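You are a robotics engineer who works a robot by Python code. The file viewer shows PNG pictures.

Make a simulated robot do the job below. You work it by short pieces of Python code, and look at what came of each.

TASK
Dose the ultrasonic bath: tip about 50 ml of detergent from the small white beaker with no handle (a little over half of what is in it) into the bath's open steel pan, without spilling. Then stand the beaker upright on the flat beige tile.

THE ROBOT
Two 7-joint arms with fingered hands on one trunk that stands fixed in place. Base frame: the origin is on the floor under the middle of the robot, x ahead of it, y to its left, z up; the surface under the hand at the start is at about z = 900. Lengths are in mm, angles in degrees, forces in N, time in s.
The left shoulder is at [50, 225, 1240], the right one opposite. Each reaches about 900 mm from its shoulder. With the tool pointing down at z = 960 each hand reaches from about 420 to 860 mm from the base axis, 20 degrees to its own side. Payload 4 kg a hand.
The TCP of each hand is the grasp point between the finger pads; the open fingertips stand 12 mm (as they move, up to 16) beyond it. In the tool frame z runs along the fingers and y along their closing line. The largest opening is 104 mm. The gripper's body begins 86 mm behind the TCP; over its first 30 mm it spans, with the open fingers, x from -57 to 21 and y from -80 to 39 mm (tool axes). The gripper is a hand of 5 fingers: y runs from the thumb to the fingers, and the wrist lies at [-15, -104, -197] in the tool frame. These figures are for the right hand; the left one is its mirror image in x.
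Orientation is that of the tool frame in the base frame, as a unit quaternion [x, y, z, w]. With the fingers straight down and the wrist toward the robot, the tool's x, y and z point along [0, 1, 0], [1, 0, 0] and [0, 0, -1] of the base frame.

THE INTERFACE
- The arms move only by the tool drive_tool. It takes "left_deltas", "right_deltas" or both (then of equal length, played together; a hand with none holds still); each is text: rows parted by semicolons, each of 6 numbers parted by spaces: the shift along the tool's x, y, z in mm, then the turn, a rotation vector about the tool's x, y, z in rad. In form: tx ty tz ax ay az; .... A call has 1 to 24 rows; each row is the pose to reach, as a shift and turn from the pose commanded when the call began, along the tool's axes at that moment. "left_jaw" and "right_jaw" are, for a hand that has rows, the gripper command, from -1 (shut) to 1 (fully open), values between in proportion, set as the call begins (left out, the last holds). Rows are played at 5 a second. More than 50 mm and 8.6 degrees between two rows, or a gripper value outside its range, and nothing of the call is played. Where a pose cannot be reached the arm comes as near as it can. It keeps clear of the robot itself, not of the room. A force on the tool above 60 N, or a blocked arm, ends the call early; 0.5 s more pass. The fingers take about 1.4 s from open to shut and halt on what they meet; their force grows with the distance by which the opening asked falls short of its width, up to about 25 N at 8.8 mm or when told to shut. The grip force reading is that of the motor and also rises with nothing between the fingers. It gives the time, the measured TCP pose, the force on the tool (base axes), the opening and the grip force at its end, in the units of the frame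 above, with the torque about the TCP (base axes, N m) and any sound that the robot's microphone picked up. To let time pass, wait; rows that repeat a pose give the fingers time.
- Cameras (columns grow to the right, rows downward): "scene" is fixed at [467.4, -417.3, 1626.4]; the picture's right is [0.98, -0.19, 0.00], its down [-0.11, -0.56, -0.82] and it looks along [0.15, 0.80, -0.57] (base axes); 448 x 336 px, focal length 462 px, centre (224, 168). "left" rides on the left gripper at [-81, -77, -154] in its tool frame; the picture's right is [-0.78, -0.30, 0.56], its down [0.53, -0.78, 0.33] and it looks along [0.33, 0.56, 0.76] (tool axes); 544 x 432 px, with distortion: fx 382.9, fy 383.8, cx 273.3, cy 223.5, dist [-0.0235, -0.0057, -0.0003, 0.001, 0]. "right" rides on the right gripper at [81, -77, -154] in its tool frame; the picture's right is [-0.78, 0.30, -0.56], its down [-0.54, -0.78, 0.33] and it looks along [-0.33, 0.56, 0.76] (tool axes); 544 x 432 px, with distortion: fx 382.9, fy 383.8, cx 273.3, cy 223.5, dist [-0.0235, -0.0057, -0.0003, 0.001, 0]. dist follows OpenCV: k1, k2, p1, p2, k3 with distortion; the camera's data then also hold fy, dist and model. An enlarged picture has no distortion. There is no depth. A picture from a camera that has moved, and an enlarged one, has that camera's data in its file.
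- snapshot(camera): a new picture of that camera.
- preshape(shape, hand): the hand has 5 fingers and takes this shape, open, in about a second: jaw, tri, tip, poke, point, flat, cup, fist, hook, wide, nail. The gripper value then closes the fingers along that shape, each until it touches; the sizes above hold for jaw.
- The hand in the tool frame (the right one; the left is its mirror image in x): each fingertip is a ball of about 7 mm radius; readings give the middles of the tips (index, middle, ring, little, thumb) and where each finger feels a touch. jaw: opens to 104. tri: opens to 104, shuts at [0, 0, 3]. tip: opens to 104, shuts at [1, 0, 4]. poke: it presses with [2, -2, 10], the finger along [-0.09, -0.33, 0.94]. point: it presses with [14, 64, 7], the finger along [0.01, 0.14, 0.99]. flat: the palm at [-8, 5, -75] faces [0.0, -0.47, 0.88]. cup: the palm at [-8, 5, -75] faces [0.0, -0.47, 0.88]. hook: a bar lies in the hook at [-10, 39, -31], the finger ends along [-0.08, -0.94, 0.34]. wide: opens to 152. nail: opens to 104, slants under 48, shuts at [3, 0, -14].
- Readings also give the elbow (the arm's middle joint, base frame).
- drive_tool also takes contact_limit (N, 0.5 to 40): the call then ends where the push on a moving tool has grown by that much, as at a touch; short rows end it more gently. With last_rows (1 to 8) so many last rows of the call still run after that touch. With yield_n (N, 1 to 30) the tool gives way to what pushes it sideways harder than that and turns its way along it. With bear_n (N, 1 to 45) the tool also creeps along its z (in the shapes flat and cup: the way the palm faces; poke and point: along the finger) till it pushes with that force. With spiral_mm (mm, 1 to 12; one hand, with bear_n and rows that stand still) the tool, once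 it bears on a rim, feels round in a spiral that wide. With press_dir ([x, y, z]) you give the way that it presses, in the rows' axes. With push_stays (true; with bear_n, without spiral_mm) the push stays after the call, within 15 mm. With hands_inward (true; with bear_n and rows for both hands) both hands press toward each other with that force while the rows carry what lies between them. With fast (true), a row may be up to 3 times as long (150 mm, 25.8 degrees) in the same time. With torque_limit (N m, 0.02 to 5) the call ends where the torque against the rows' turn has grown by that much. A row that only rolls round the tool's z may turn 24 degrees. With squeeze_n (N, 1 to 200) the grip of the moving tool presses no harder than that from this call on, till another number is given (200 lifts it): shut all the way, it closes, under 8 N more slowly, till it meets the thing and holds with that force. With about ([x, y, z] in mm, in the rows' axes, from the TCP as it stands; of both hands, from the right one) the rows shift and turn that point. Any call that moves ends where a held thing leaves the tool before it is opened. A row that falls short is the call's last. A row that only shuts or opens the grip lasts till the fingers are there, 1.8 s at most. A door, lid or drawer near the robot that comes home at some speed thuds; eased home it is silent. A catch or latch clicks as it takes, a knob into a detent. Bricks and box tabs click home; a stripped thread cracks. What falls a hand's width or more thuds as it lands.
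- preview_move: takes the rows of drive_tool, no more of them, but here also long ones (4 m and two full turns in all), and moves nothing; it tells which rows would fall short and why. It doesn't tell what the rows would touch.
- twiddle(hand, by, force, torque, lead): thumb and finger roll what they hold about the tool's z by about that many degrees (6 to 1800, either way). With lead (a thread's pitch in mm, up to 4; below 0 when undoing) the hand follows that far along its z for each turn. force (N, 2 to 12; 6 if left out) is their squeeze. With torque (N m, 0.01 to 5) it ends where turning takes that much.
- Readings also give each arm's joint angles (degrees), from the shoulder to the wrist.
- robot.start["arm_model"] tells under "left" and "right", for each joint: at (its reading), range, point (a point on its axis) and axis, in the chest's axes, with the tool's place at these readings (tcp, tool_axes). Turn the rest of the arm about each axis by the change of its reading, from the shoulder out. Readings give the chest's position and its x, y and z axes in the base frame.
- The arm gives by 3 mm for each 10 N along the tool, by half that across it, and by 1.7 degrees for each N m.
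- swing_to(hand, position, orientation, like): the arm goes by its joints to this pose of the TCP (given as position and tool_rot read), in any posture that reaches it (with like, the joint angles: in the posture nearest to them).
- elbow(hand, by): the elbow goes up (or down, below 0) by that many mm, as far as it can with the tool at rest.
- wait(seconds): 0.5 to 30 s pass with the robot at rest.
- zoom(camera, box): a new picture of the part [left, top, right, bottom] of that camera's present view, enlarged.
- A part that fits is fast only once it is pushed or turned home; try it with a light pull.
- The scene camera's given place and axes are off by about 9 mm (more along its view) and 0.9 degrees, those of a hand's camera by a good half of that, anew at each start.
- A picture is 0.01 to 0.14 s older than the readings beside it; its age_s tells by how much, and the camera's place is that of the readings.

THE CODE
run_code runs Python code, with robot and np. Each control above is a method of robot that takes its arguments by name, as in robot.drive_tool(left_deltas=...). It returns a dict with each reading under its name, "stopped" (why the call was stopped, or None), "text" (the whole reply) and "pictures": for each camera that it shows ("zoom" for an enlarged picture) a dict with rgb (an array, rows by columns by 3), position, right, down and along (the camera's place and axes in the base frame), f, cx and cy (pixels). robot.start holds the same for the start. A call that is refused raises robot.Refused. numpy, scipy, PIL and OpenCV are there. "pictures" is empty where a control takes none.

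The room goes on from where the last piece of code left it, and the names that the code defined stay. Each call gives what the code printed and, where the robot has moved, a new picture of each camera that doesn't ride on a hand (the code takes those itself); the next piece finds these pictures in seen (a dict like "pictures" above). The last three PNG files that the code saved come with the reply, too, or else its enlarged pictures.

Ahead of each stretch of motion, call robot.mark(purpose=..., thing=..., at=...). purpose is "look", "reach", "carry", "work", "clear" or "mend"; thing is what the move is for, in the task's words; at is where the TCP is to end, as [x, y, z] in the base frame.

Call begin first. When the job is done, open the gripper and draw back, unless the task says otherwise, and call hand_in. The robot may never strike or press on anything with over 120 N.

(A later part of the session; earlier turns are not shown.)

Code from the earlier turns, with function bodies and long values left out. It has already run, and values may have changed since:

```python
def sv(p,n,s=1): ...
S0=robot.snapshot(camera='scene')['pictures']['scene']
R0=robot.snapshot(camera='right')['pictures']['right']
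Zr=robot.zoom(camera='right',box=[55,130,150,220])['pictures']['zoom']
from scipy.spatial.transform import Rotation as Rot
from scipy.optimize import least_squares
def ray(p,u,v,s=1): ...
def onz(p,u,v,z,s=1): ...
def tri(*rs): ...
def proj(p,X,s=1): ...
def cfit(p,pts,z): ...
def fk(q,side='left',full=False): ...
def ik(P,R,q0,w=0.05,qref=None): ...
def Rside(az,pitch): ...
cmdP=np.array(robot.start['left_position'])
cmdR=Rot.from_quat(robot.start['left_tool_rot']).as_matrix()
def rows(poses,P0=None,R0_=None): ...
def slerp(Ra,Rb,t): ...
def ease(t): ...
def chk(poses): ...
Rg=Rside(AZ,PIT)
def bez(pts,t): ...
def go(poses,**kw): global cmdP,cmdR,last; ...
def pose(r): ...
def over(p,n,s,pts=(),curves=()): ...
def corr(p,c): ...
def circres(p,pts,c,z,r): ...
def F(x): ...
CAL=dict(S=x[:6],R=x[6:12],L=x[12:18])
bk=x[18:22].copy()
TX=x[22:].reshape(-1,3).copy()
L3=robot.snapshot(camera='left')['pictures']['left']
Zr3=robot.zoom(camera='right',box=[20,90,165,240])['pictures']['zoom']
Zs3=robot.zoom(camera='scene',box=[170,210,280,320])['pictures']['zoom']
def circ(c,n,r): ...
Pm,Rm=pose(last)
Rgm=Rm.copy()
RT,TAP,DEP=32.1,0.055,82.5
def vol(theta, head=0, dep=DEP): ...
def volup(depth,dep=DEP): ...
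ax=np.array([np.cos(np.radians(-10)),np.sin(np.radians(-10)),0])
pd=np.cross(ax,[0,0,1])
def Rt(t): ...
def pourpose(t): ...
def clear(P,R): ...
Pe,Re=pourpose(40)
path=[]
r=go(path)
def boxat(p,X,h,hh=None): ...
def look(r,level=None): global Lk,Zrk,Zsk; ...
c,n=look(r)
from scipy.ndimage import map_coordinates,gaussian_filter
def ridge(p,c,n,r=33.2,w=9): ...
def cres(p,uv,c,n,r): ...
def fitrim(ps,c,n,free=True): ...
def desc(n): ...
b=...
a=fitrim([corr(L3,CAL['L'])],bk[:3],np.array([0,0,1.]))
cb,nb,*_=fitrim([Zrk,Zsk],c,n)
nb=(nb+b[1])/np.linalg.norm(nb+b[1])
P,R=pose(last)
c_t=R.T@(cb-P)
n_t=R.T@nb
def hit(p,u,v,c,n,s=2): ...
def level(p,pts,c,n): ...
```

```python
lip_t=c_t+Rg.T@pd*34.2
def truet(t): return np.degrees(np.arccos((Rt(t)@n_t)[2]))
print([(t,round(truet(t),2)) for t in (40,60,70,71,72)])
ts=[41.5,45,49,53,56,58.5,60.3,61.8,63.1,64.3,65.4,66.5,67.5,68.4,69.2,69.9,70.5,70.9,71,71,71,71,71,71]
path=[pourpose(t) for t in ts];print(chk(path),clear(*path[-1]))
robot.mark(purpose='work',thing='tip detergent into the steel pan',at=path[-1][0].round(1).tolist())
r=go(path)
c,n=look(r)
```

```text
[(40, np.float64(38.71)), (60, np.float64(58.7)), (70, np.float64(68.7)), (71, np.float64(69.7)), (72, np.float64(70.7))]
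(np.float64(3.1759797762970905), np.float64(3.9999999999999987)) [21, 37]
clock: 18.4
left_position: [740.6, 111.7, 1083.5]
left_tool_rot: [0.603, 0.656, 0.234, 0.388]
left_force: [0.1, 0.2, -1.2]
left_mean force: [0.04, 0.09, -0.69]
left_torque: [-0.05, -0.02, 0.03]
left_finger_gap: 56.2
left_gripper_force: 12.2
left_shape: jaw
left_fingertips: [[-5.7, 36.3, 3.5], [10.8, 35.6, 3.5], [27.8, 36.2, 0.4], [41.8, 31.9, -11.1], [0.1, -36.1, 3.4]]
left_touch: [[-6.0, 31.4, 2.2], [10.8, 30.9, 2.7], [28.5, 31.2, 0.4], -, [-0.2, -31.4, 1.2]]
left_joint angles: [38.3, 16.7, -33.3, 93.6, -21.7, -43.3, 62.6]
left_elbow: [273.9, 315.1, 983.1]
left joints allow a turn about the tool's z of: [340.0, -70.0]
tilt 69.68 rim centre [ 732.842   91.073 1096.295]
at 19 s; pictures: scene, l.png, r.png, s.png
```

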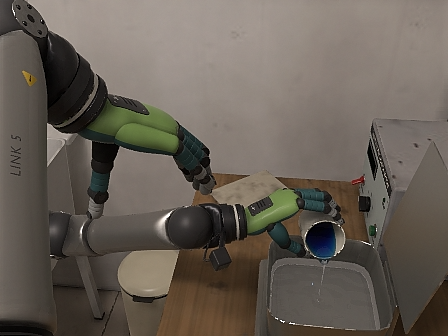

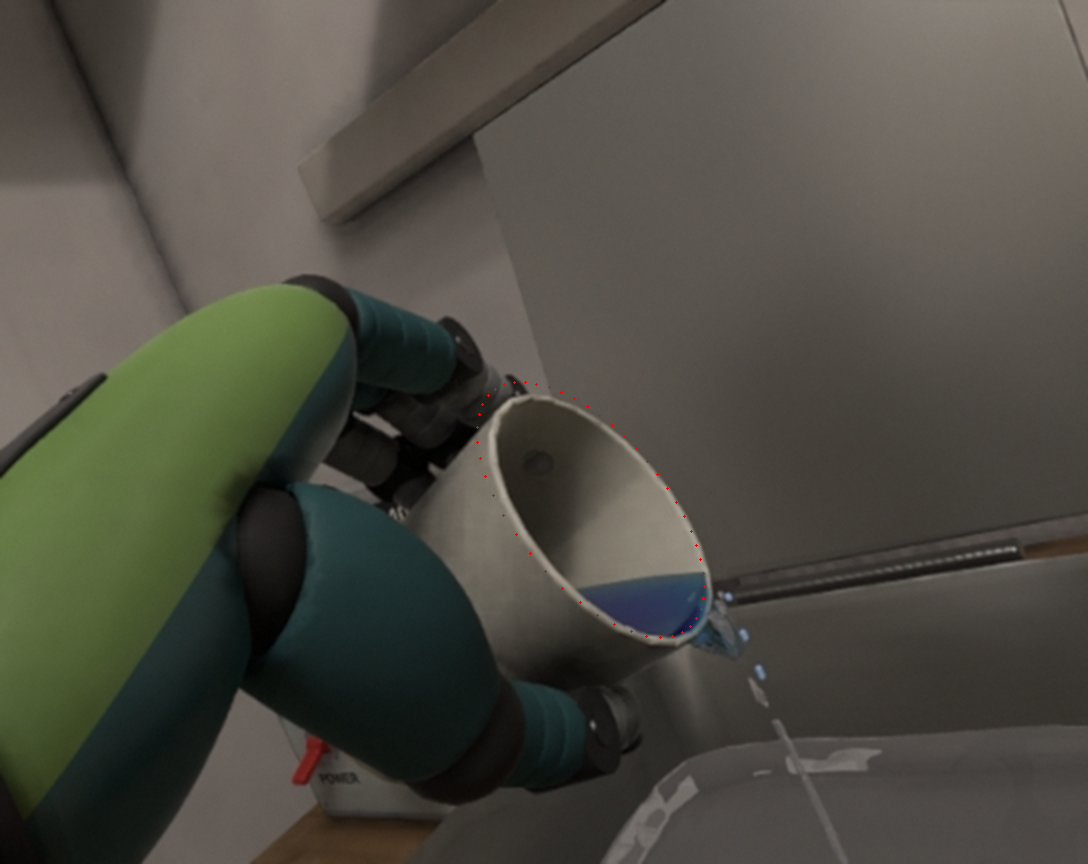

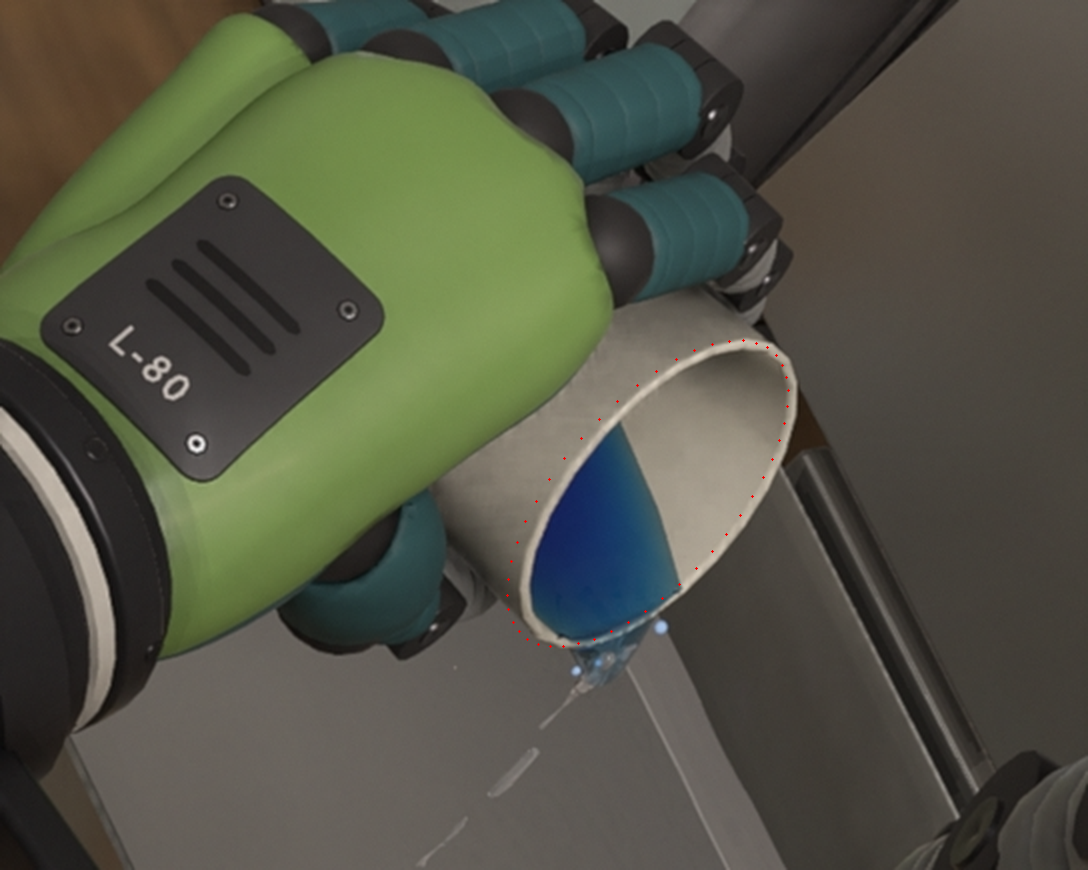

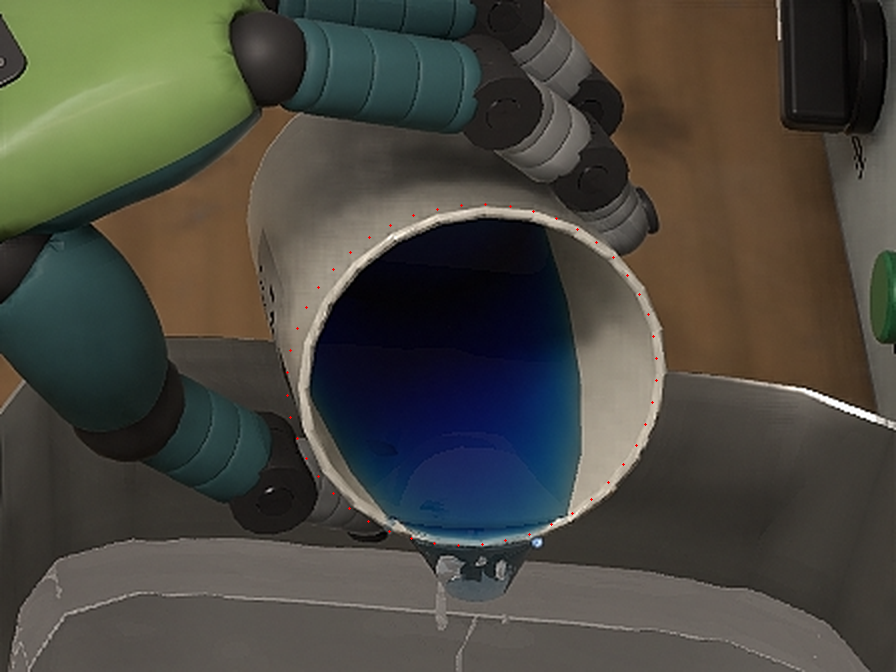

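```python
cb,nb,*rest=fitrim([Zrk,Zsk],c,n);print(cb,desc(nb),rest)
b=fitrim([Lk],c,n);print(desc(b[1]))
level(Zsk,[(546,228),(560,275),(573,325),(580,375),(580,430),(577,480),(570,512),(312,392),(330,428),(355,472),(385,515)],cb,nb)
level(Zrk,[(621,422),(640,470),(660,525),(676,575)],cb,nb)
r=robot.wait(seconds=1.5);last=r;print(r['clock'],r.get('left_mean force'))
c,n=look(r)
```

```text
[ 733.245   89.911 1098.04 ] tilt 68.77 az -100.7 [array([-0.07 , -0.005, -0.043,  0.624,  0.665]), [48, 48], np.float64(0.14559508332542978)]
tilt 69.39 az -100.8
head [ 8.1  6.5  6.4  6.   5.3  5.6  5.8 -0.5  1.   2.8  4.3] depth [67. 57. 43. 31. 18.  5. -2. 36. 25. 12. -1.] V 67.7
head [4.8 4.3 4.2 4.4] depth [32. 23. 12.  2.] V 61.6
23.1 [0.15, -0.12, -0.99]
tilt 69.68 rim centre [ 732.842   90.973 1096.295]
at 24 s; pictures: scene, l.png, r.png, s.png
```

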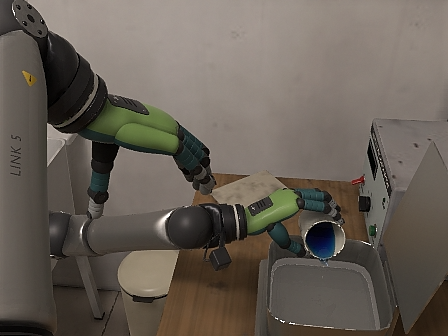

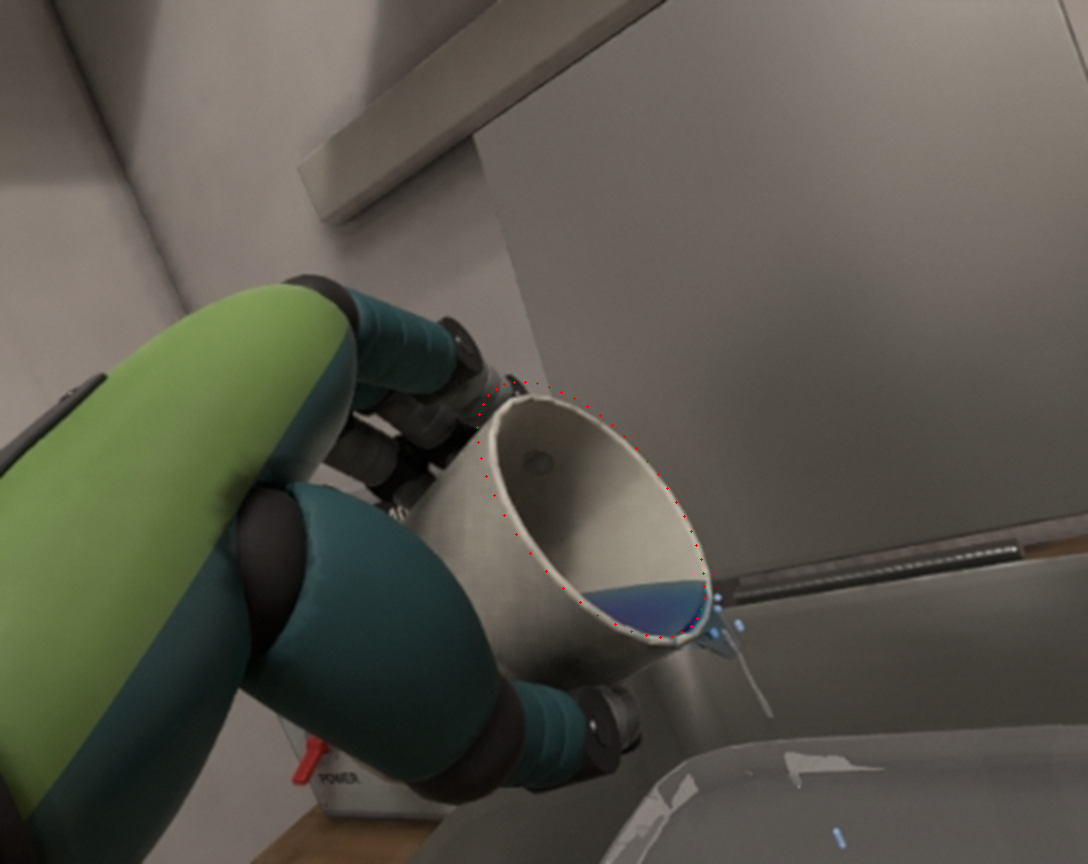

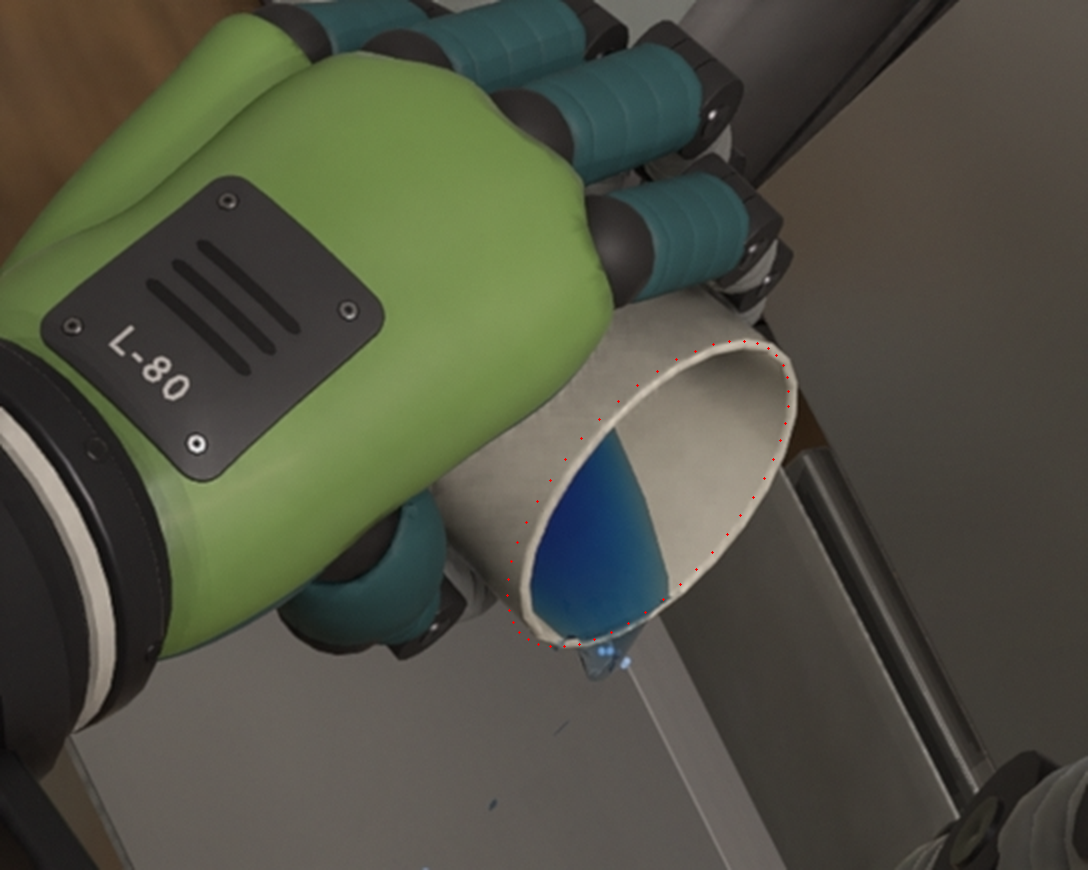

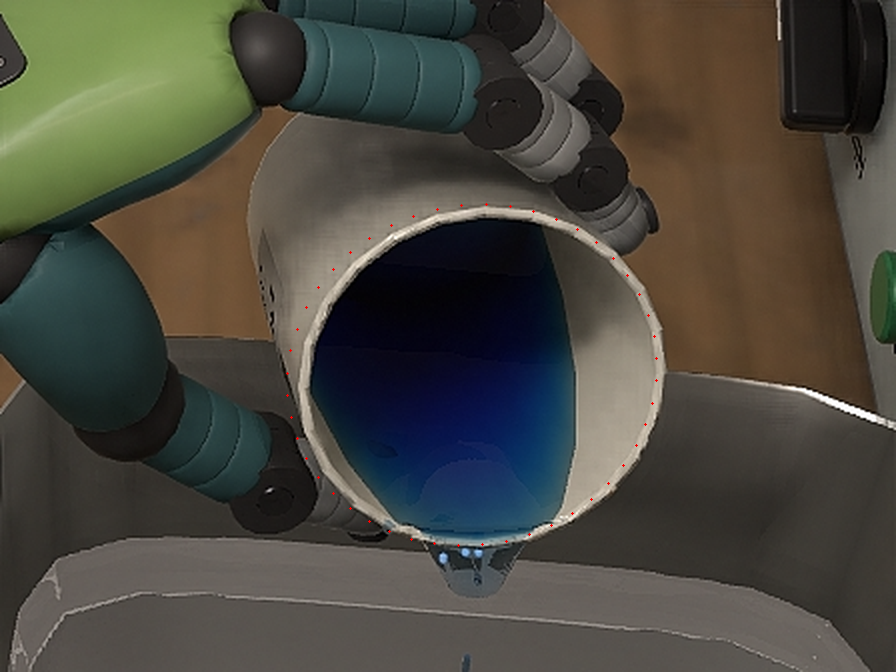

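```python
def ownfit(p,c,n):
    for w in (9,4):
        e=ridge(p,c,n,w=w);s=least_squares(lambda x:cres(p,e,c+x,n,33.05)/.2,np.zeros(3),loss='soft_l1');c=c+s.x
    return c
cb,nb,*rest=fitrim([Lk,Zrk,Zsk],c,n);print(cb,desc(nb))
for p,pts in ((Zrk,[(614,430),(635,480),(655,535),(668,585)]),(Lk,[(586,593),(620,585),(660,581),(700,580)]),(Zsk,[(541,228),(556,275),(569,325),(576,375),(575,430),(568,480),(560,515),(313,395),(332,432),(358,476),(390,518)])):
    level(p,pts,ownfit(p,cb,nb),nb)
for t in (69,71,72,73,74,75,76): print(t,[round(vol(t,h),1) for h in (2,2.5,3,3.5,4)])
```

```text
[ 734.383   91.028 1095.858] tilt 68.95 az -100.8
head [3.  3.  3.1 3.3] depth [32. 22. 11.  2.] V 55.1
head [3.  3.6 3.3 3.1] depth [36. 25. 13.  1.] V 55.9
head [4.5 4.1 4.4 4.2 3.6 3.6 4.1 2.1 2.4 3.4 4.1] depth [74. 61. 47. 34. 21.  9. -0. 33. 23. 11. -1.] V 59.7
69 [50.4, 52.5, 54.7, 56.9, 59.2]
71 [43.2, 45.2, 47.4, 49.5, 51.7]
72 [39.7, 41.8, 43.8, 45.9, 48.0]
73 [36.4, 38.4, 40.4, 42.4, 44.5]
74 [33.1, 35.1, 37.0, 39.0, 41.1]
75 [30.0, 31.8, 33.8, 35.7, 37.7]
76 [26.9, 28.8, 30.6, 32.5, 34.5]
at 24 s; pictures: none, as the robot has not moved
```

```python
ts=[71.5,72.4,73.4,74.3,75,75.4]+[75.4]*12
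path=[pourpose(t) for t in ts]
robot.mark(purpose='work',thing='tip detergent into the steel pan',at=path[-1][0].round(1).tolist())
r=go(path)
c,n=look(r)
cb,nb,*rest=fitrim([Lk,Zrk,Zsk],c,n);print(cb,desc(nb))
def autolevel(p,c,n):
    # blue-edge search along the wall's generators
    c=ownfit(p,c,n);im=p['rgb'].astype(float);bl=gaussian_filter(im[...,0],0.6)
    t=np.degrees(np.arccos(n[2]));lipz=c[2]-RT*np.sin(np.radians(t))
    dn=np.array([0,0,-1.]);dn-=n*(dn@n);dn/=np.linalg.norm(dn);sd=np.cross(n,dn);out=[]
    sg=np.sign((c-p['position'])@sd)
    for d in (5,10,15,20,25):
        ph=np.radians(np.arange(15,85,.25))*sg;X=c-d*n+(RT-TAP*d)*(np.outer(np.cos(ph),dn)+np.outer(np.sin(ph),sd))
        uv=proj(p,X);v=map_coordinates(bl,[uv[:,1],uv[:,0]],order=1);j=np.gradient(gaussian_filter(v,2)).argmax();out.append(X[j,2]-lipz)
    return np.round(out,1),round(vol(t,np.median(out)),1)
for p in (Lk,Zrk,Zsk): print(autolevel(p,cb,nb))
```

```text
clock: 27.3
left_position: [739.0, 111.5, 1083.7]
left_tool_rot: [0.616, 0.645, 0.261, 0.369]
left_force: [0.2, 0.2, -0.5]
left_mean force: [-0.11, 0.0, -0.64]
left_torque: [0.01, -0.01, 0.02]
left_finger_gap: 56.2
left_gripper_force: 11.9
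left_shape: jaw
left_fingertips: [[-5.7, 36.3, 3.5], [10.8, 35.6, 3.5], [27.8, 36.2, 0.4], [41.8, 31.9, -11.1], [0.1, -36.1, 3.4]]
left_touch: [[-6.9, 30.9, 2.9], [10.9, 31.6, 2.9], [28.4, 31.1, 0.0], -, [0.1, -32.4, 1.2]]
left_joint angles: [38.8, 17.3, -34.6, 93.8, -23.0, -43.5, 60.5]
left_elbow: [270.8, 319.1, 987.2]
left joints allow a turn about the tool's z of: [330.0, -70.0]
tilt 73.93 rim centre [ 731.111   89.994 1094.865]
[ 732.707   89.684 1094.279] tilt 73.36 az -100.6
(array([ 3.6,  3.5,  3.5,  3.7, -3.5]), 41.2)
(array([3.8, 3.8, 3.7, 3.8, 3.9]), 42.5)
(array([4.1, 4. , 4. , 4.3, 4.2]), 43.7)
at 28 s; pictures: scene, l.png, r.png, s.png
```

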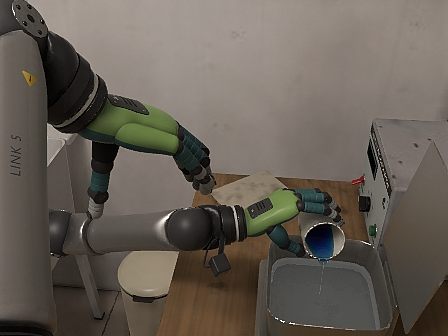

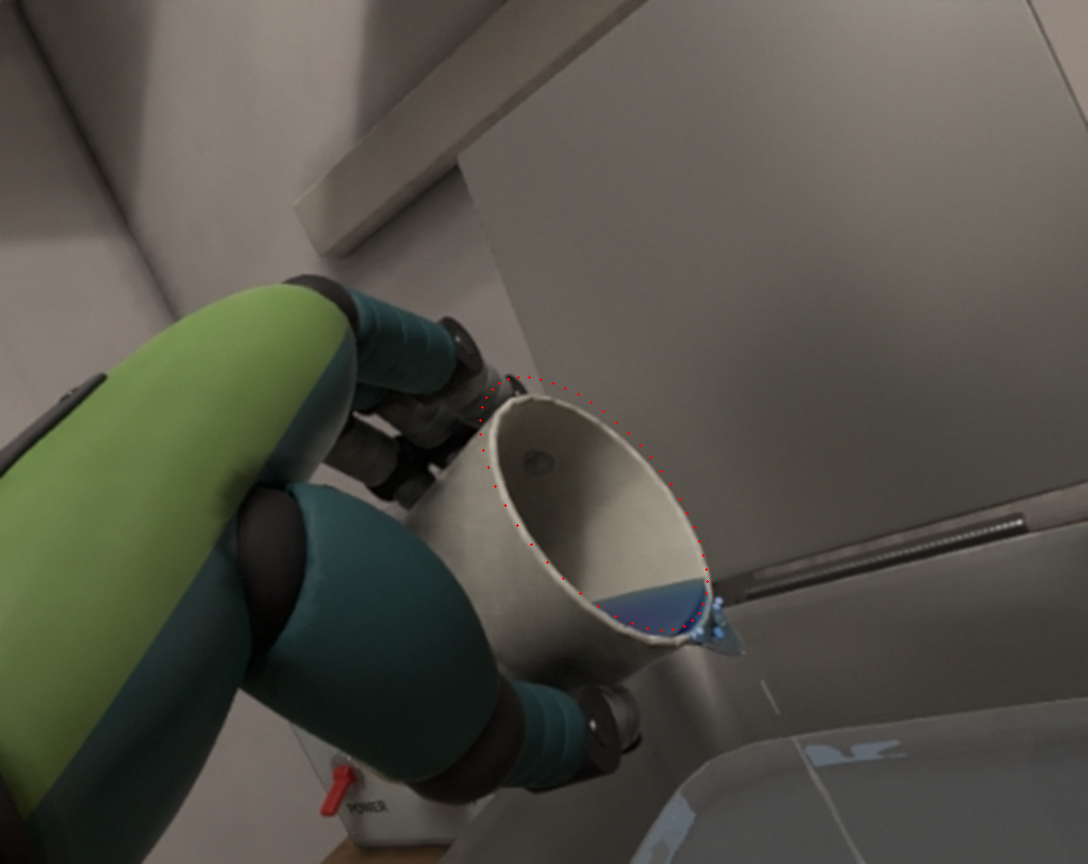

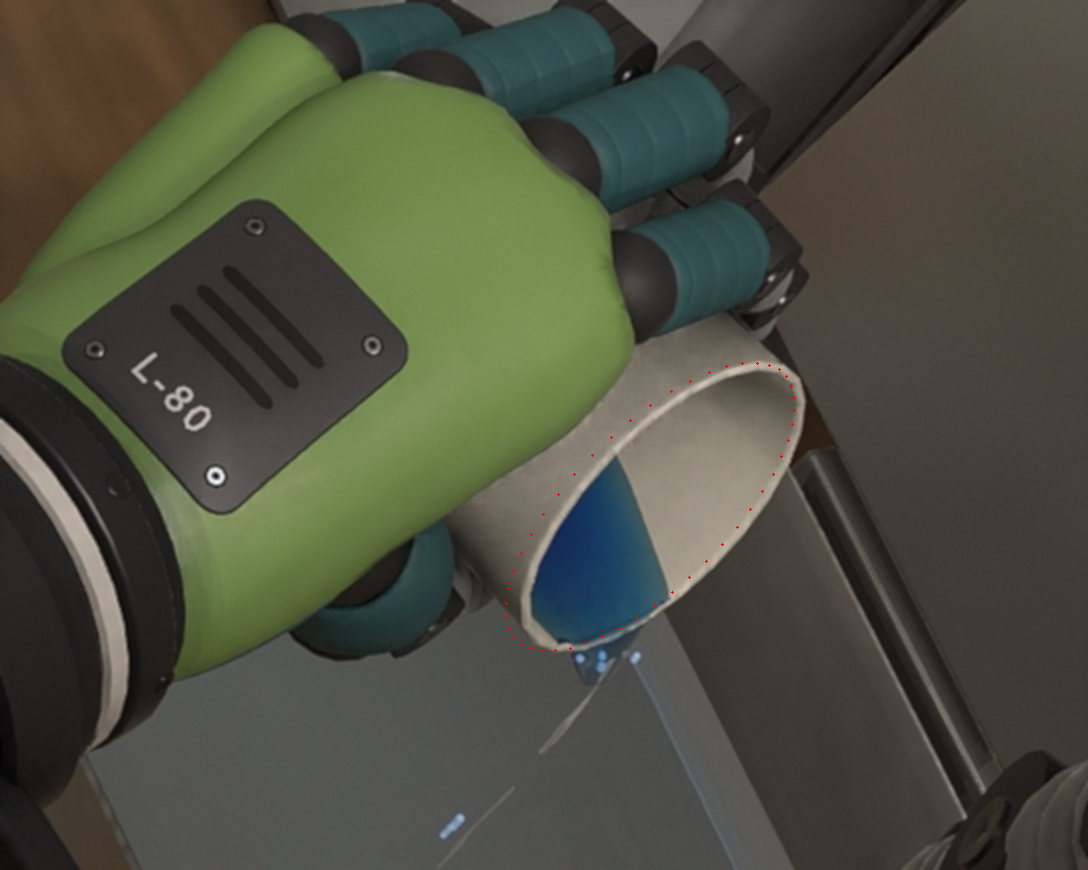

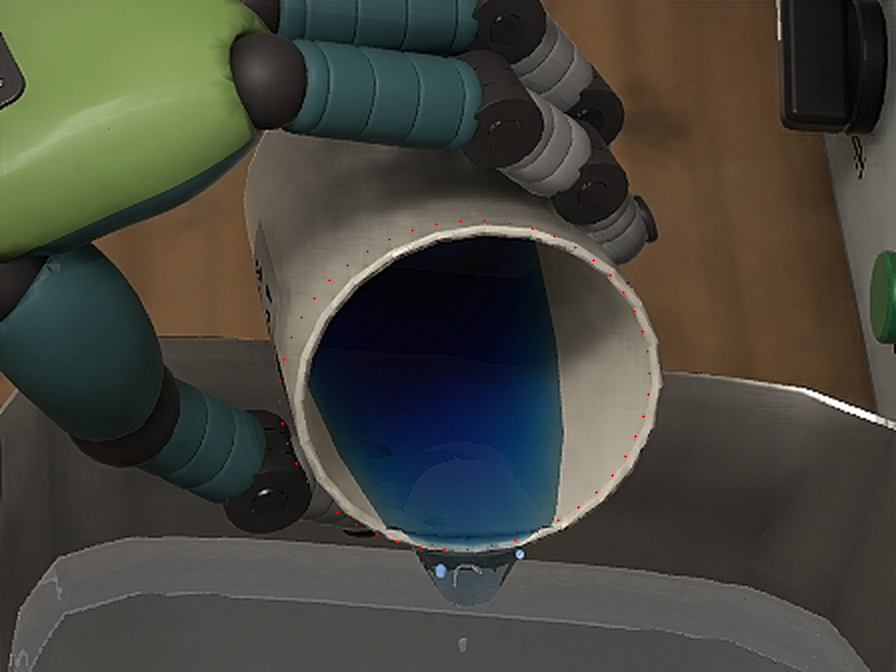

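```python
P,R=pose(last);c_t=R.T@(cb-P);n_t=R.T@nb
ts=[73.5,69.5,64,58,52,47,43,41,40]
path=[pourpose(t) for t in ts];print(chk(path))
robot.mark(purpose='work',thing='tip the beaker back over the pan',at=path[-1][0].round(1).tolist())
r=go(path)
c,n=look(r)
cb,nb,*rest=fitrim([Lk,Zrk,Zsk],c,n);print(cb,desc(nb))
sv(Zsk,'s.png',2);sv(Zrk,'r.png',2)
```

```text
(np.float64(4.046411454312346), np.float64(6.000000000000009))
clock: 30.1
left_position: [743.1, 121.1, 1098.2]
left_tool_rot: [0.491, 0.712, 0.023, 0.501]
left_force: [-0.6, 0.6, -1.1]
left_torque: [-0.04, -0.01, 0.01]
left_finger_gap: 56.2
left_gripper_force: 12.4
left_shape: jaw
left_fingertips: [[-5.7, 36.3, 3.5], [10.8, 35.6, 3.5], [27.8, 36.2, 0.4], [41.8, 31.9, -11.1], [0.1, -36.1, 3.4]]
left_touch: [[-6.4, 30.3, 3.0], [10.9, 30.7, 3.5], [28.1, 30.9, 0.3], -, [1.3, -31.5, 1.3]]
left_joint angles: [35.8, 12.5, -22.4, 94.2, -9.1, -43.2, 74.0]
left_elbow: [268.9, 290.1, 973.2]
left joints allow a turn about the tool's z of: [340.0, -100.0]
tilt 38.05 rim centre [ 738.608  109.397 1119.886]
[ 739.34   109.405 1120.65 ] tilt 38.07 az -101.4
at 30 s; pictures: scene, l.png, s.png, r.png
```

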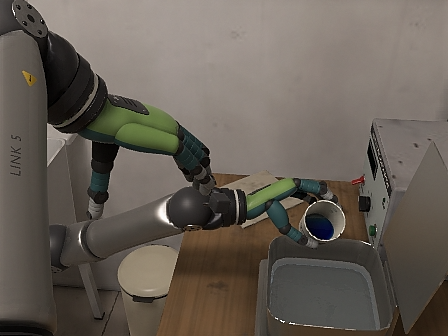

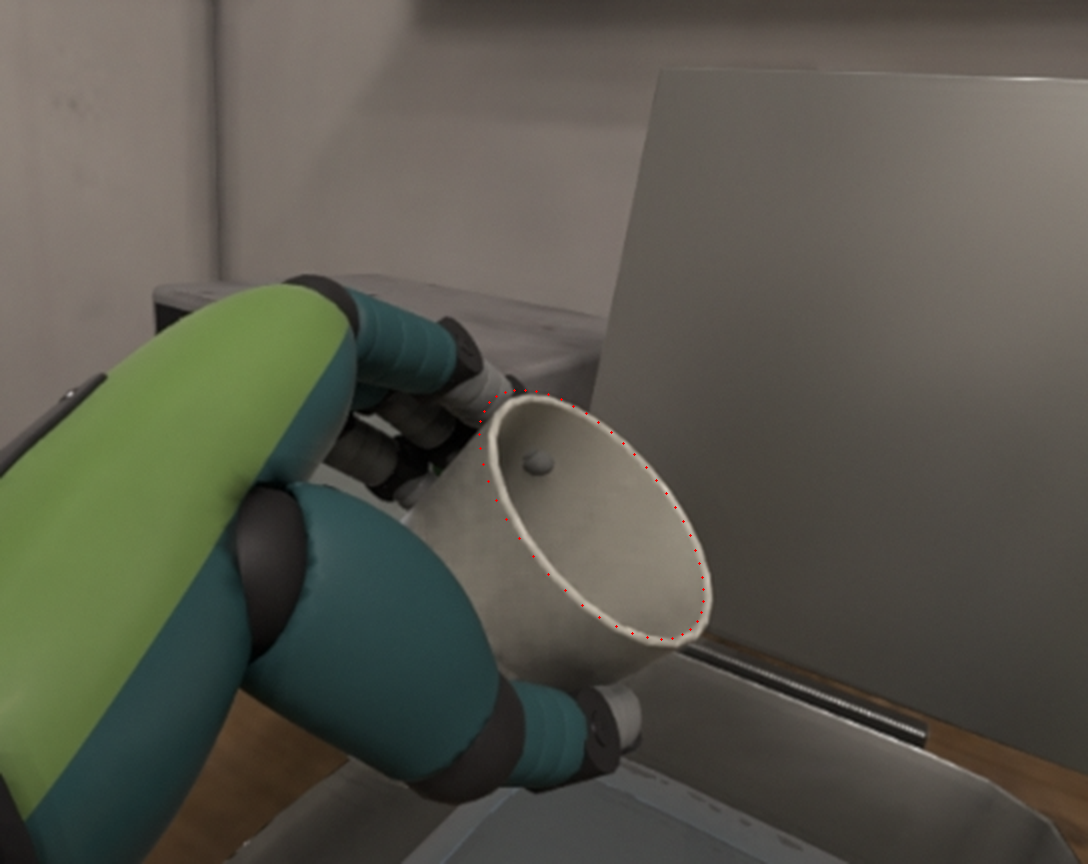

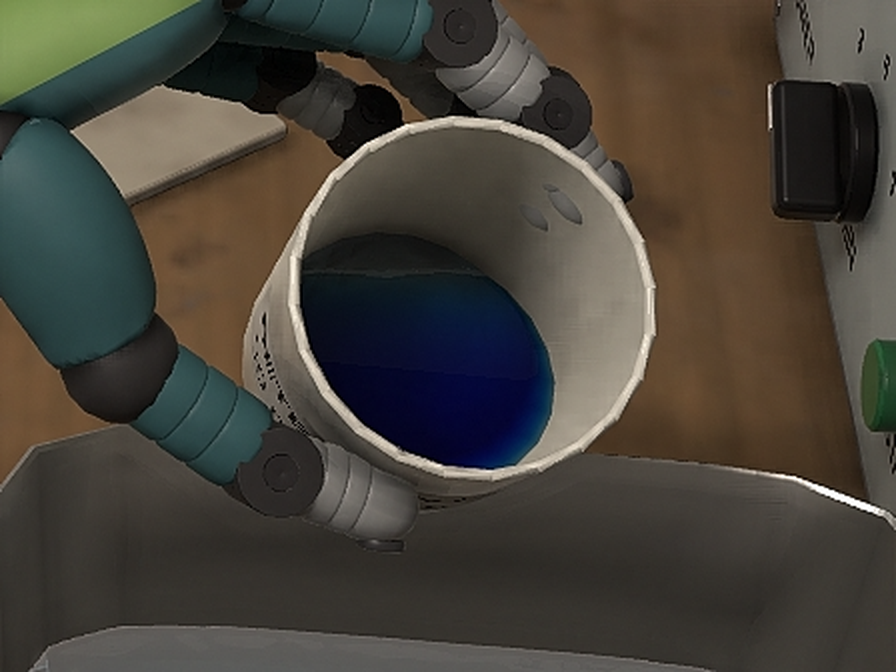

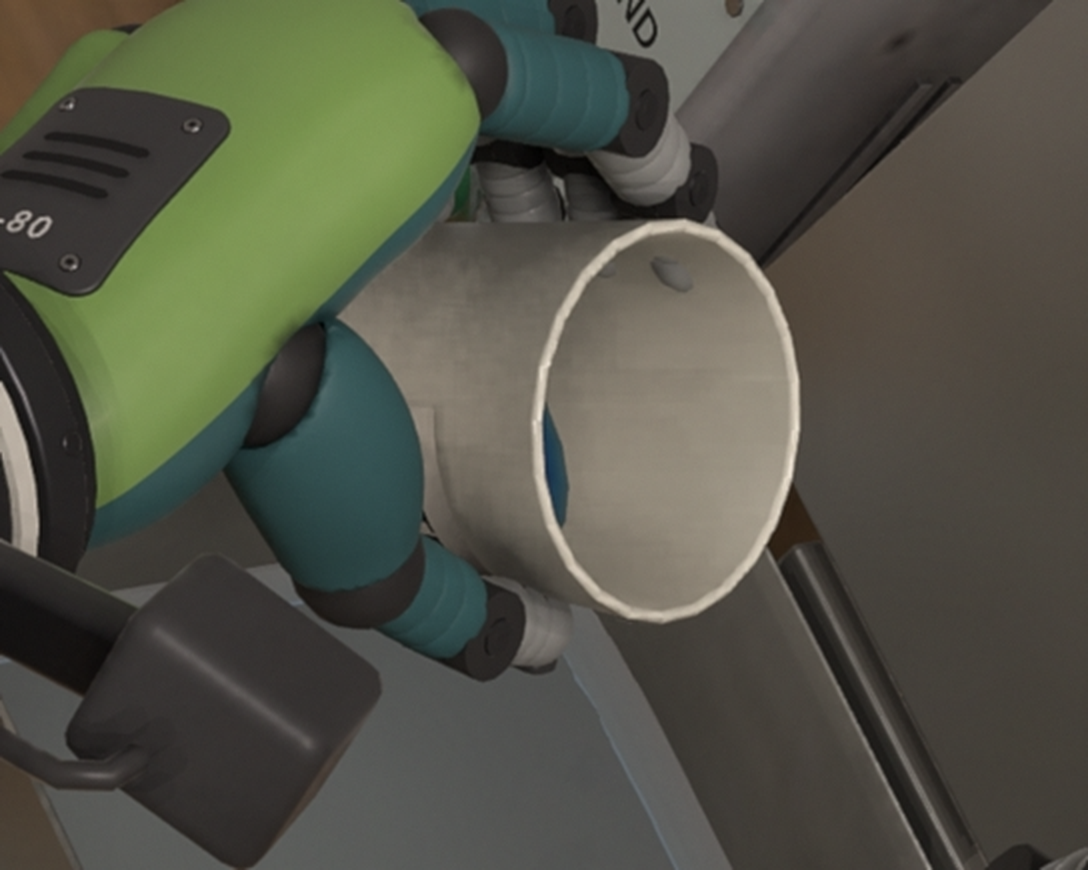

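```python
cS=ownfit(Zsk,cb,nb);cR=ownfit(Zrk,cb,nb)
level(Zsk,[(487,275),(510,296),(532,320),(548,350),(555,385),(551,415),(538,442),(520,462)],cS,nb)
level(Zrk,[(547,405),(558,435),(566,468),(568,495),(565,520)],cR,nb)
print('floor depth',[round(hit(Zsk,u,v,cS,nb)[1],1) for u,v in [(325,245),(350,236),(385,233),(420,238),(450,251),(475,268)]])
P,R=pose(last);c_t=R.T@(cb-P);n_t=R.T@nb;print(c_t,n_t)
TC=(TX[0]+TX[2])/2;print('tile centre',TC)
def upright(R):
    m=R@n_t;a=np.cross(m,[0,0,1.]);return Rot.from_rotvec(a/np.linalg.norm(a)*np.arccos(m[2])).as_matrix()@R
Rp=upright(Rside(-25,10));HB=87
Pp=TC+[0,0,HB]-Rp@c_t;print('place',Pp,Rp[:,2])
Pa=Pp+[0,0,14]
N=24;path=[];Rup=upright(Rg)
for t in np.arange(1,N+1)/N:
    s=ease(t)
    Ra=slerp(cmdR,Rup,ease(min(t/.42,1)));Rz=Rot.from_rotvec(Rot.from_matrix(Rp@Rup.T).as_rotvec()*ease(np.clip((t-.25)/.65,0,1))).as_matrix()
    path.append((bez([cmdP,cmdP+[-3,40,45],[725,330,1150],Pa+[0,-5,90],Pa],s),Rz@Ra))
print(chk(path));q=np.array(last['left_joint angles'])
for P,R in path:
    q,e=ik(P,R,q);print(P.round(0),clear(P,R),q.round(0),round(e,1),fk(q,full=True)[2][[3,5]].round(0).tolist())
print(robot.preview_move(left_deltas=rows(path))['text'])
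```

```text
head [-31.5 -32.1 -31.1 -30.6 -30.2 -29.9 -28.9 -24.9] depth [80. 77. 71. 64. 57. 52. 46. 36.] V 47.8
head [-32.3 -32.4 -32.4 -32.2 -32. ] depth [61. 57. 53. 49. 46.] V 41.9
floor depth [np.float64(79.2), np.float64(79.9), np.float64(81.1), np.float64(81.2), np.float64(81.7), np.float64(81.6)]
[-23.909   3.201  -8.547] [-0.979  0.019 -0.203]
tile centre [716.052 453.827 903.91 ]
place [718.087 449.868 965.709] [ 0.889 -0.411 -0.203]
(np.float64(29.174973141976775), np.float64(5.610442778966921))
[ 743.  123. 1100.] [29, 59] [ 36.  12. -22.  94.  -9. -43.  75.] 0.0 [[265.0, 292.0, 972.0], [527.0, 170.0, 1132.0]]
[ 743.  126. 1102.] [30, 59] [ 35.  12. -21.  94.  -8. -43.  75.] 0.0 [[264.0, 291.0, 971.0], [527.0, 175.0, 1134.0]]
[ 743.  131. 1106.] [31, 59] [ 35.  12. -19.  95.  -5. -44.  77.] 0.0 [[264.0, 291.0, 970.0], [527.0, 182.0, 1138.0]]
[ 742.  138. 1111.] [33, 60] [ 35.  12. -18.  95.  -2. -44.  79.] 0.0 [[263.0, 291.0, 970.0], [527.0, 192.0, 1142.0]]
[ 741.  149. 1116.] [34, 62] [ 35.  12. -15.  96.   1. -45.  80.] 0.0 [[261.0, 293.0, 969.0], [527.0, 205.0, 1145.0]]
[ 740.  163. 1121.] [36, 66] [ 34.  13. -13.  96.   5. -45.  82.] 0.0 [[259.0, 298.0, 969.0], [526.0, 222.0, 1149.0]]
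[ 738.  182. 1125.] [38, 73] [ 34.  14. -11.  96.   9. -46.  83.] 0.0 [[256.0, 305.0, 968.0], [525.0, 242.0, 1151.0]]
[ 737.  203. 1127.] [41, 83] [ 33.  15.  -8.  97.  13. -46.  85.] 0.0 [[252.0, 313.0, 968.0], [522.0, 263.0, 1152.0]]
[ 734.  228. 1128.] [49, 91] [ 33.  17.  -6.  97.  16. -46.  86.] 0.0 [[247.0, 323.0, 968.0], [519.0, 285.0, 1151.0]]
[ 732.  255. 1126.] [62, 96] [ 32.  19.  -4.  97.  18. -45.  86.] 0.0 [[241.0, 334.0, 968.0], [516.0, 307.0, 1149.0]]
[ 730.  283. 1122.] [82, 104] [ 31.  21.  -2.  96.  19. -44.  85.] 0.0 [[234.0, 347.0, 968.0], [512.0, 329.0, 1145.0]]
[ 728.  311. 1115.] [104, 115] [ 29.  22.  -0.  95.  21. -43.  85.] 0.0 [[226.0, 358.0, 968.0], [509.0, 351.0, 1138.0]]
[ 726.  339. 1105.] [128, 129] [ 28.  24.   1.  94.  21. -41.  85.] 0.0 [[217.0, 367.0, 967.0], [506.0, 371.0, 1128.0]]
[ 724.  364. 1093.] [151, 144] [ 27.  25.   3.  93.  22. -39.  84.] 0.0 [[209.0, 373.0, 966.0], [503.0, 389.0, 1116.0]]
[ 722.  386. 1079.] [171, 159] [ 25.  26.   4.  91.  22. -37.  84.] 0.0 [[202.0, 377.0, 964.0], [500.0, 404.0, 1103.0]]
[ 721.  405. 1064.] [189, 172] [ 24.  26.   5.  89.  21. -34.  84.] 0.0 [[196.0, 378.0, 961.0], [499.0, 416.0, 1088.0]]
[ 720.  420. 1049.] [202, 184] [ 23.  26.   6.  88.  20. -32.  84.] 0.0 [[191.0, 377.0, 958.0], [497.0, 424.0, 1072.0]]
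[ 719.  432. 1033.] [212, 192] [ 22.  25.   7.  86.  19. -30.  84.] 0.0 [[187.0, 374.0, 954.0], [497.0, 430.0, 1057.0]]
[ 719.  440. 1019.] [219, 199] [ 22.  24.   8.  84.  18. -28.  84.] 0.0 [[185.0, 370.0, 951.0], [496.0, 433.0, 1042.0]]
[ 718.  445. 1006.] [223, 203] [ 21.  23.   9.  83.  17. -26.  84.] 0.0 [[183.0, 366.0, 948.0], [496.0, 435.0, 1029.0]]
[718. 448. 995.] [226, 206] [ 21.  23.   9.  81.  17. -25.  84.] 0.0 [[182.0, 364.0, 947.0], [496.0, 436.0, 1018.0]]
[718. 449. 987.] [227, 207] [ 20.  23.   9.  80.  17. -23.  84.] 0.0 [[180.0, 363.0, 946.0], [496.0, 437.0, 1010.0]]
[718. 450. 982.] [228, 208] [ 20.  23.   9.  80.  17. -22.  84.] 0.0 [[179.0, 363.0, 945.0], [496.0, 438.0, 1005.0]]
[718. 450. 980.] [228, 208] [ 20.  23.   8.  80.  17. -22.  84.] 0.0 [[179.0, 363.0, 945.0], [496.0, 438.0, 1003.0]]
every row is in reach
left fingertips at the last pose, as now bent (base frame): [[739.0, 480.0, 986.0], [736.0, 481.0, 969.0], [729.0, 485.0, 953.0], [715.0, 487.0, 942.0], [706.0, 415.0, 979.0]]
at 30 s; pictures: scene
```

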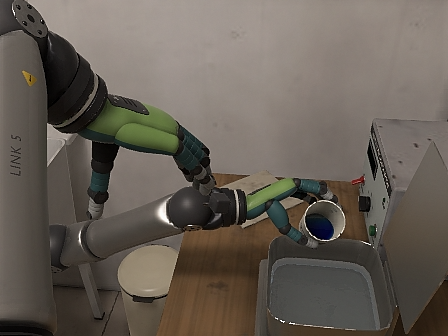

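```python
robot.mark(purpose='carry',thing='small white beaker to the flat beige tile',at=Pp.round(1).tolist())
r=go(path)
P,R=pose(r);c=P+R@c_t;n=R@n_t
Lk=corr(robot.snapshot(camera='left')['pictures']['left'],CAL['L'])
Zsk=corr(robot.zoom(camera='scene',box=[200,140,320,235])['pictures']['zoom'],CAL['S'])
cs=[circ(c,n,34.2),circ(c-87*n,n,29.3)]
over(Lk,'l.png',2,curves=cs);over(Zsk,'s.png',2,curves=cs,pts=[TC])
for ps in ([Lk,Zsk],[Lk],[Zsk]):
    b=fitrim(ps,c,n);print(b[0],desc(b[1]))
```

```text
clock: 35.2
left_position: [720.6, 449.5, 978.9]
left_tool_rot: [0.175, 0.754, -0.129, 0.619]
left_force: [0.2, 0.1, -0.3]
left_torque: [-0.02, 0.01, -0.01]
left_finger_gap: 56.0
left_gripper_force: 12.0
left_shape: jaw
left_fingertips: [[-5.7, 36.3, 3.5], [10.8, 35.6, 3.5], [27.8, 36.2, 0.4], [41.8, 31.9, -11.1], [-0.5, -35.7, 3.0]]
left_touch: [[-5.3, 31.1, 2.8], [11.0, 30.6, 3.3], [27.9, 30.9, -0.2], -, [-0.7, -32.1, 1.4]]
left_joint angles: [20.2, 23.2, 7.9, 79.2, 16.9, -21.4, 84.0]
left_elbow: [180.9, 363.8, 945.3]
left joints allow a turn about the tool's z of: [100.0, -150.0]
[ 715.194  449.876 1005.199] tilt 0.95 az -96.4
[ 716.659  449.332 1004.2  ] tilt 1.10 az -81.5
[716.582 458.888 999.794] tilt 0.88 az -124.1
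at 35 s; pictures: scene, l.png, s.png
```

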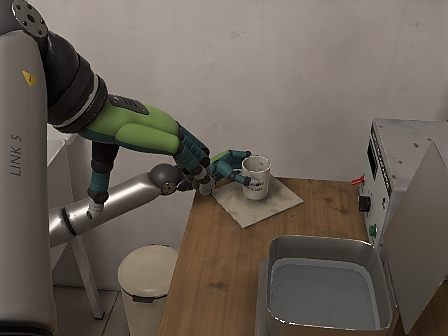

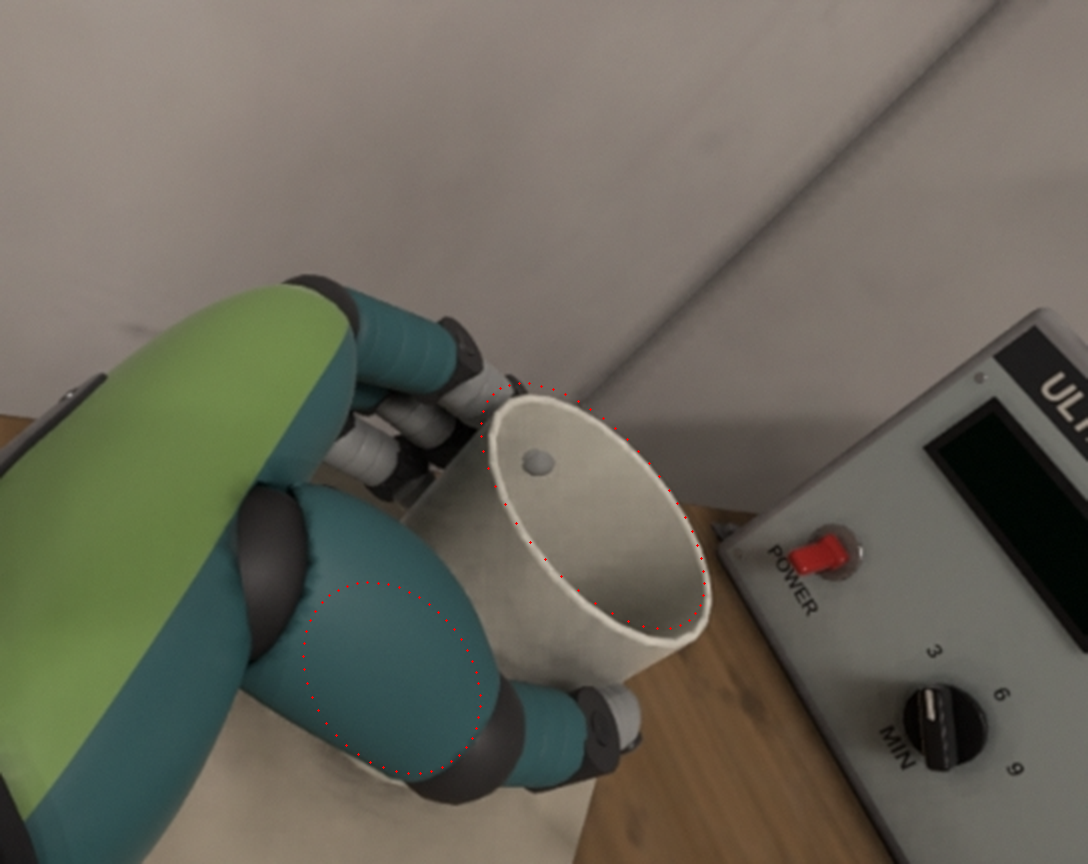

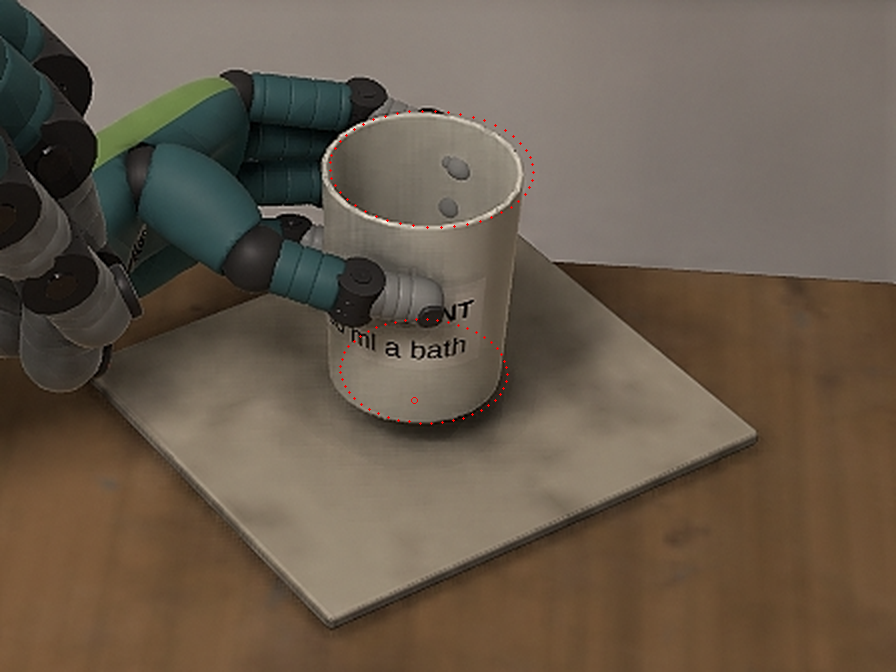

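```python
Rl=Rot.from_rotvec([-np.radians(.95),0,0]).as_matrix()@cmdR
P0=cmdP.copy()
path=[(P0+[0,0,-d],Rl) for d in (4,8,10.5,12.5,14,15.5,17,18.5,20,21.5)]
r=go(path,contact_limit=3)
print(r['stopped'])
Z=robot.zoom(camera='scene',box=[200,140,320,235])['pictures']['zoom'];sv(Z,'s.png',2)
```

```text
clock: 37.3
left_position: [718.9, 451.4, 963.7]
left_tool_rot: [0.17, 0.754, -0.136, 0.619]
left_force: [0.4, -0.4, 0.1]
left_torque: [0.02, 0.0, 0.0]
left_finger_gap: 56.0
left_gripper_force: 12.2
left_shape: jaw
left_fingertips: [[-5.7, 36.3, 3.5], [10.8, 35.6, 3.5], [27.8, 36.2, 0.4], [41.8, 31.9, -11.1], [-0.5, -35.7, 3.0]]
left_touch: [[-5.5, 30.8, 3.3], [10.7, 31.8, 3.5], [27.9, 31.3, 0.8], -, [0.0, -32.2, 0.3]]
left_joint angles: [20.0, 23.0, 7.7, 77.4, 17.9, -19.7, 83.8]
left_elbow: [181.2, 364.8, 945.1]
left joints allow a turn about the tool's z of: [90.0, -150.0]
stopped in row 8 (left hand): the force on the tool changed by as much as was asked; the commanded pose now lies on the row's line, as far along as the tool got
stopped in row 8 (left hand): the force on the tool changed by as much as was asked; the commanded pose now lies on the row's line, as far along as the tool got
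at 37 s; pictures: scene, s.png
```

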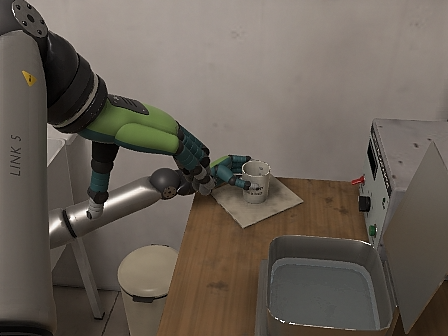

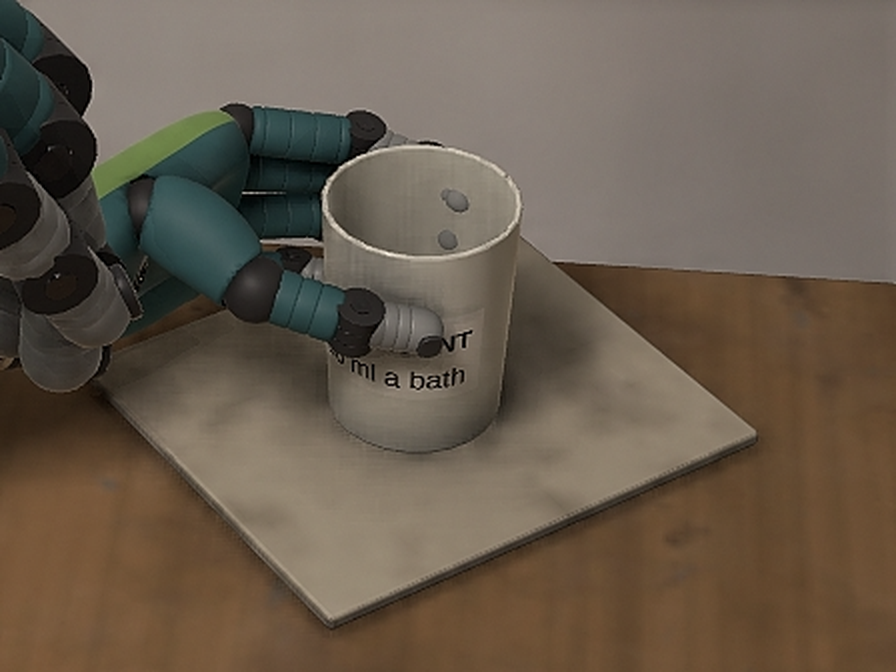

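```python
zh=cmdR[:,2]*[1,1,0];zh/=np.linalg.norm(zh)
P0=cmdP.copy();Pend=P0-150*zh+[0,0,85]
robot.mark(purpose='clear',thing='small white beaker',at=Pend.round(1).tolist())
N=11
path=[(P0,cmdR)]*4+[(bez([P0,P0-95*zh+[0,0,8],Pend],ease(t)),cmdR) for t in np.arange(1,N+1)/N]
print(chk(path),robot.preview_move(left_deltas=rows(path))['text'])
r=go(path,left_jaw=1)
Z=robot.zoom(camera='scene',box=[200,140,320,235])['pictures']['zoom'];sv(Z,'s.png',2)
sv(robot.snapshot(camera='left')['pictures']['left'],'l.png',2)
sv(robot.snapshot(camera='right')['pictures']['right'],'r.png',2)
```

```text
(np.float64(23.44560538370817), np.float64(0.0)) every row is in reach
left fingertips at the last pose, as now bent (base frame): [[603.0, 543.0, 1056.0], [600.0, 545.0, 1039.0], [593.0, 548.0, 1023.0], [579.0, 551.0, 1012.0], [570.0, 479.0, 1050.0]]
clock: 45.6
left_position: [583.2, 512.4, 1050.8]
left_tool_rot: [0.171, 0.754, -0.136, 0.619]
left_force: [0.7, -0.4, -0.3]
left_torque: [0.01, 0.03, -0.01]
left_finger_gap: 97.5
left_gripper_force: 0.1
left_shape: jaw
left_fingertips: [[-5.9, 59.4, 2.8], [11.2, 58.0, 3.9], [27.9, 59.5, 0.6], [42.3, 55.3, -19.8], [-0.5, -58.9, 1.0]]
left_joint angles: [-2.9, 36.8, 22.4, 104.6, 31.7, -31.2, 89.0]
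left_elbow: [52.7, 441.5, 963.8]
left joints allow a turn about the tool's z of: [330.0, -140.0]
at 47 s; pictures: scene, s.png, l.png, r.png
```

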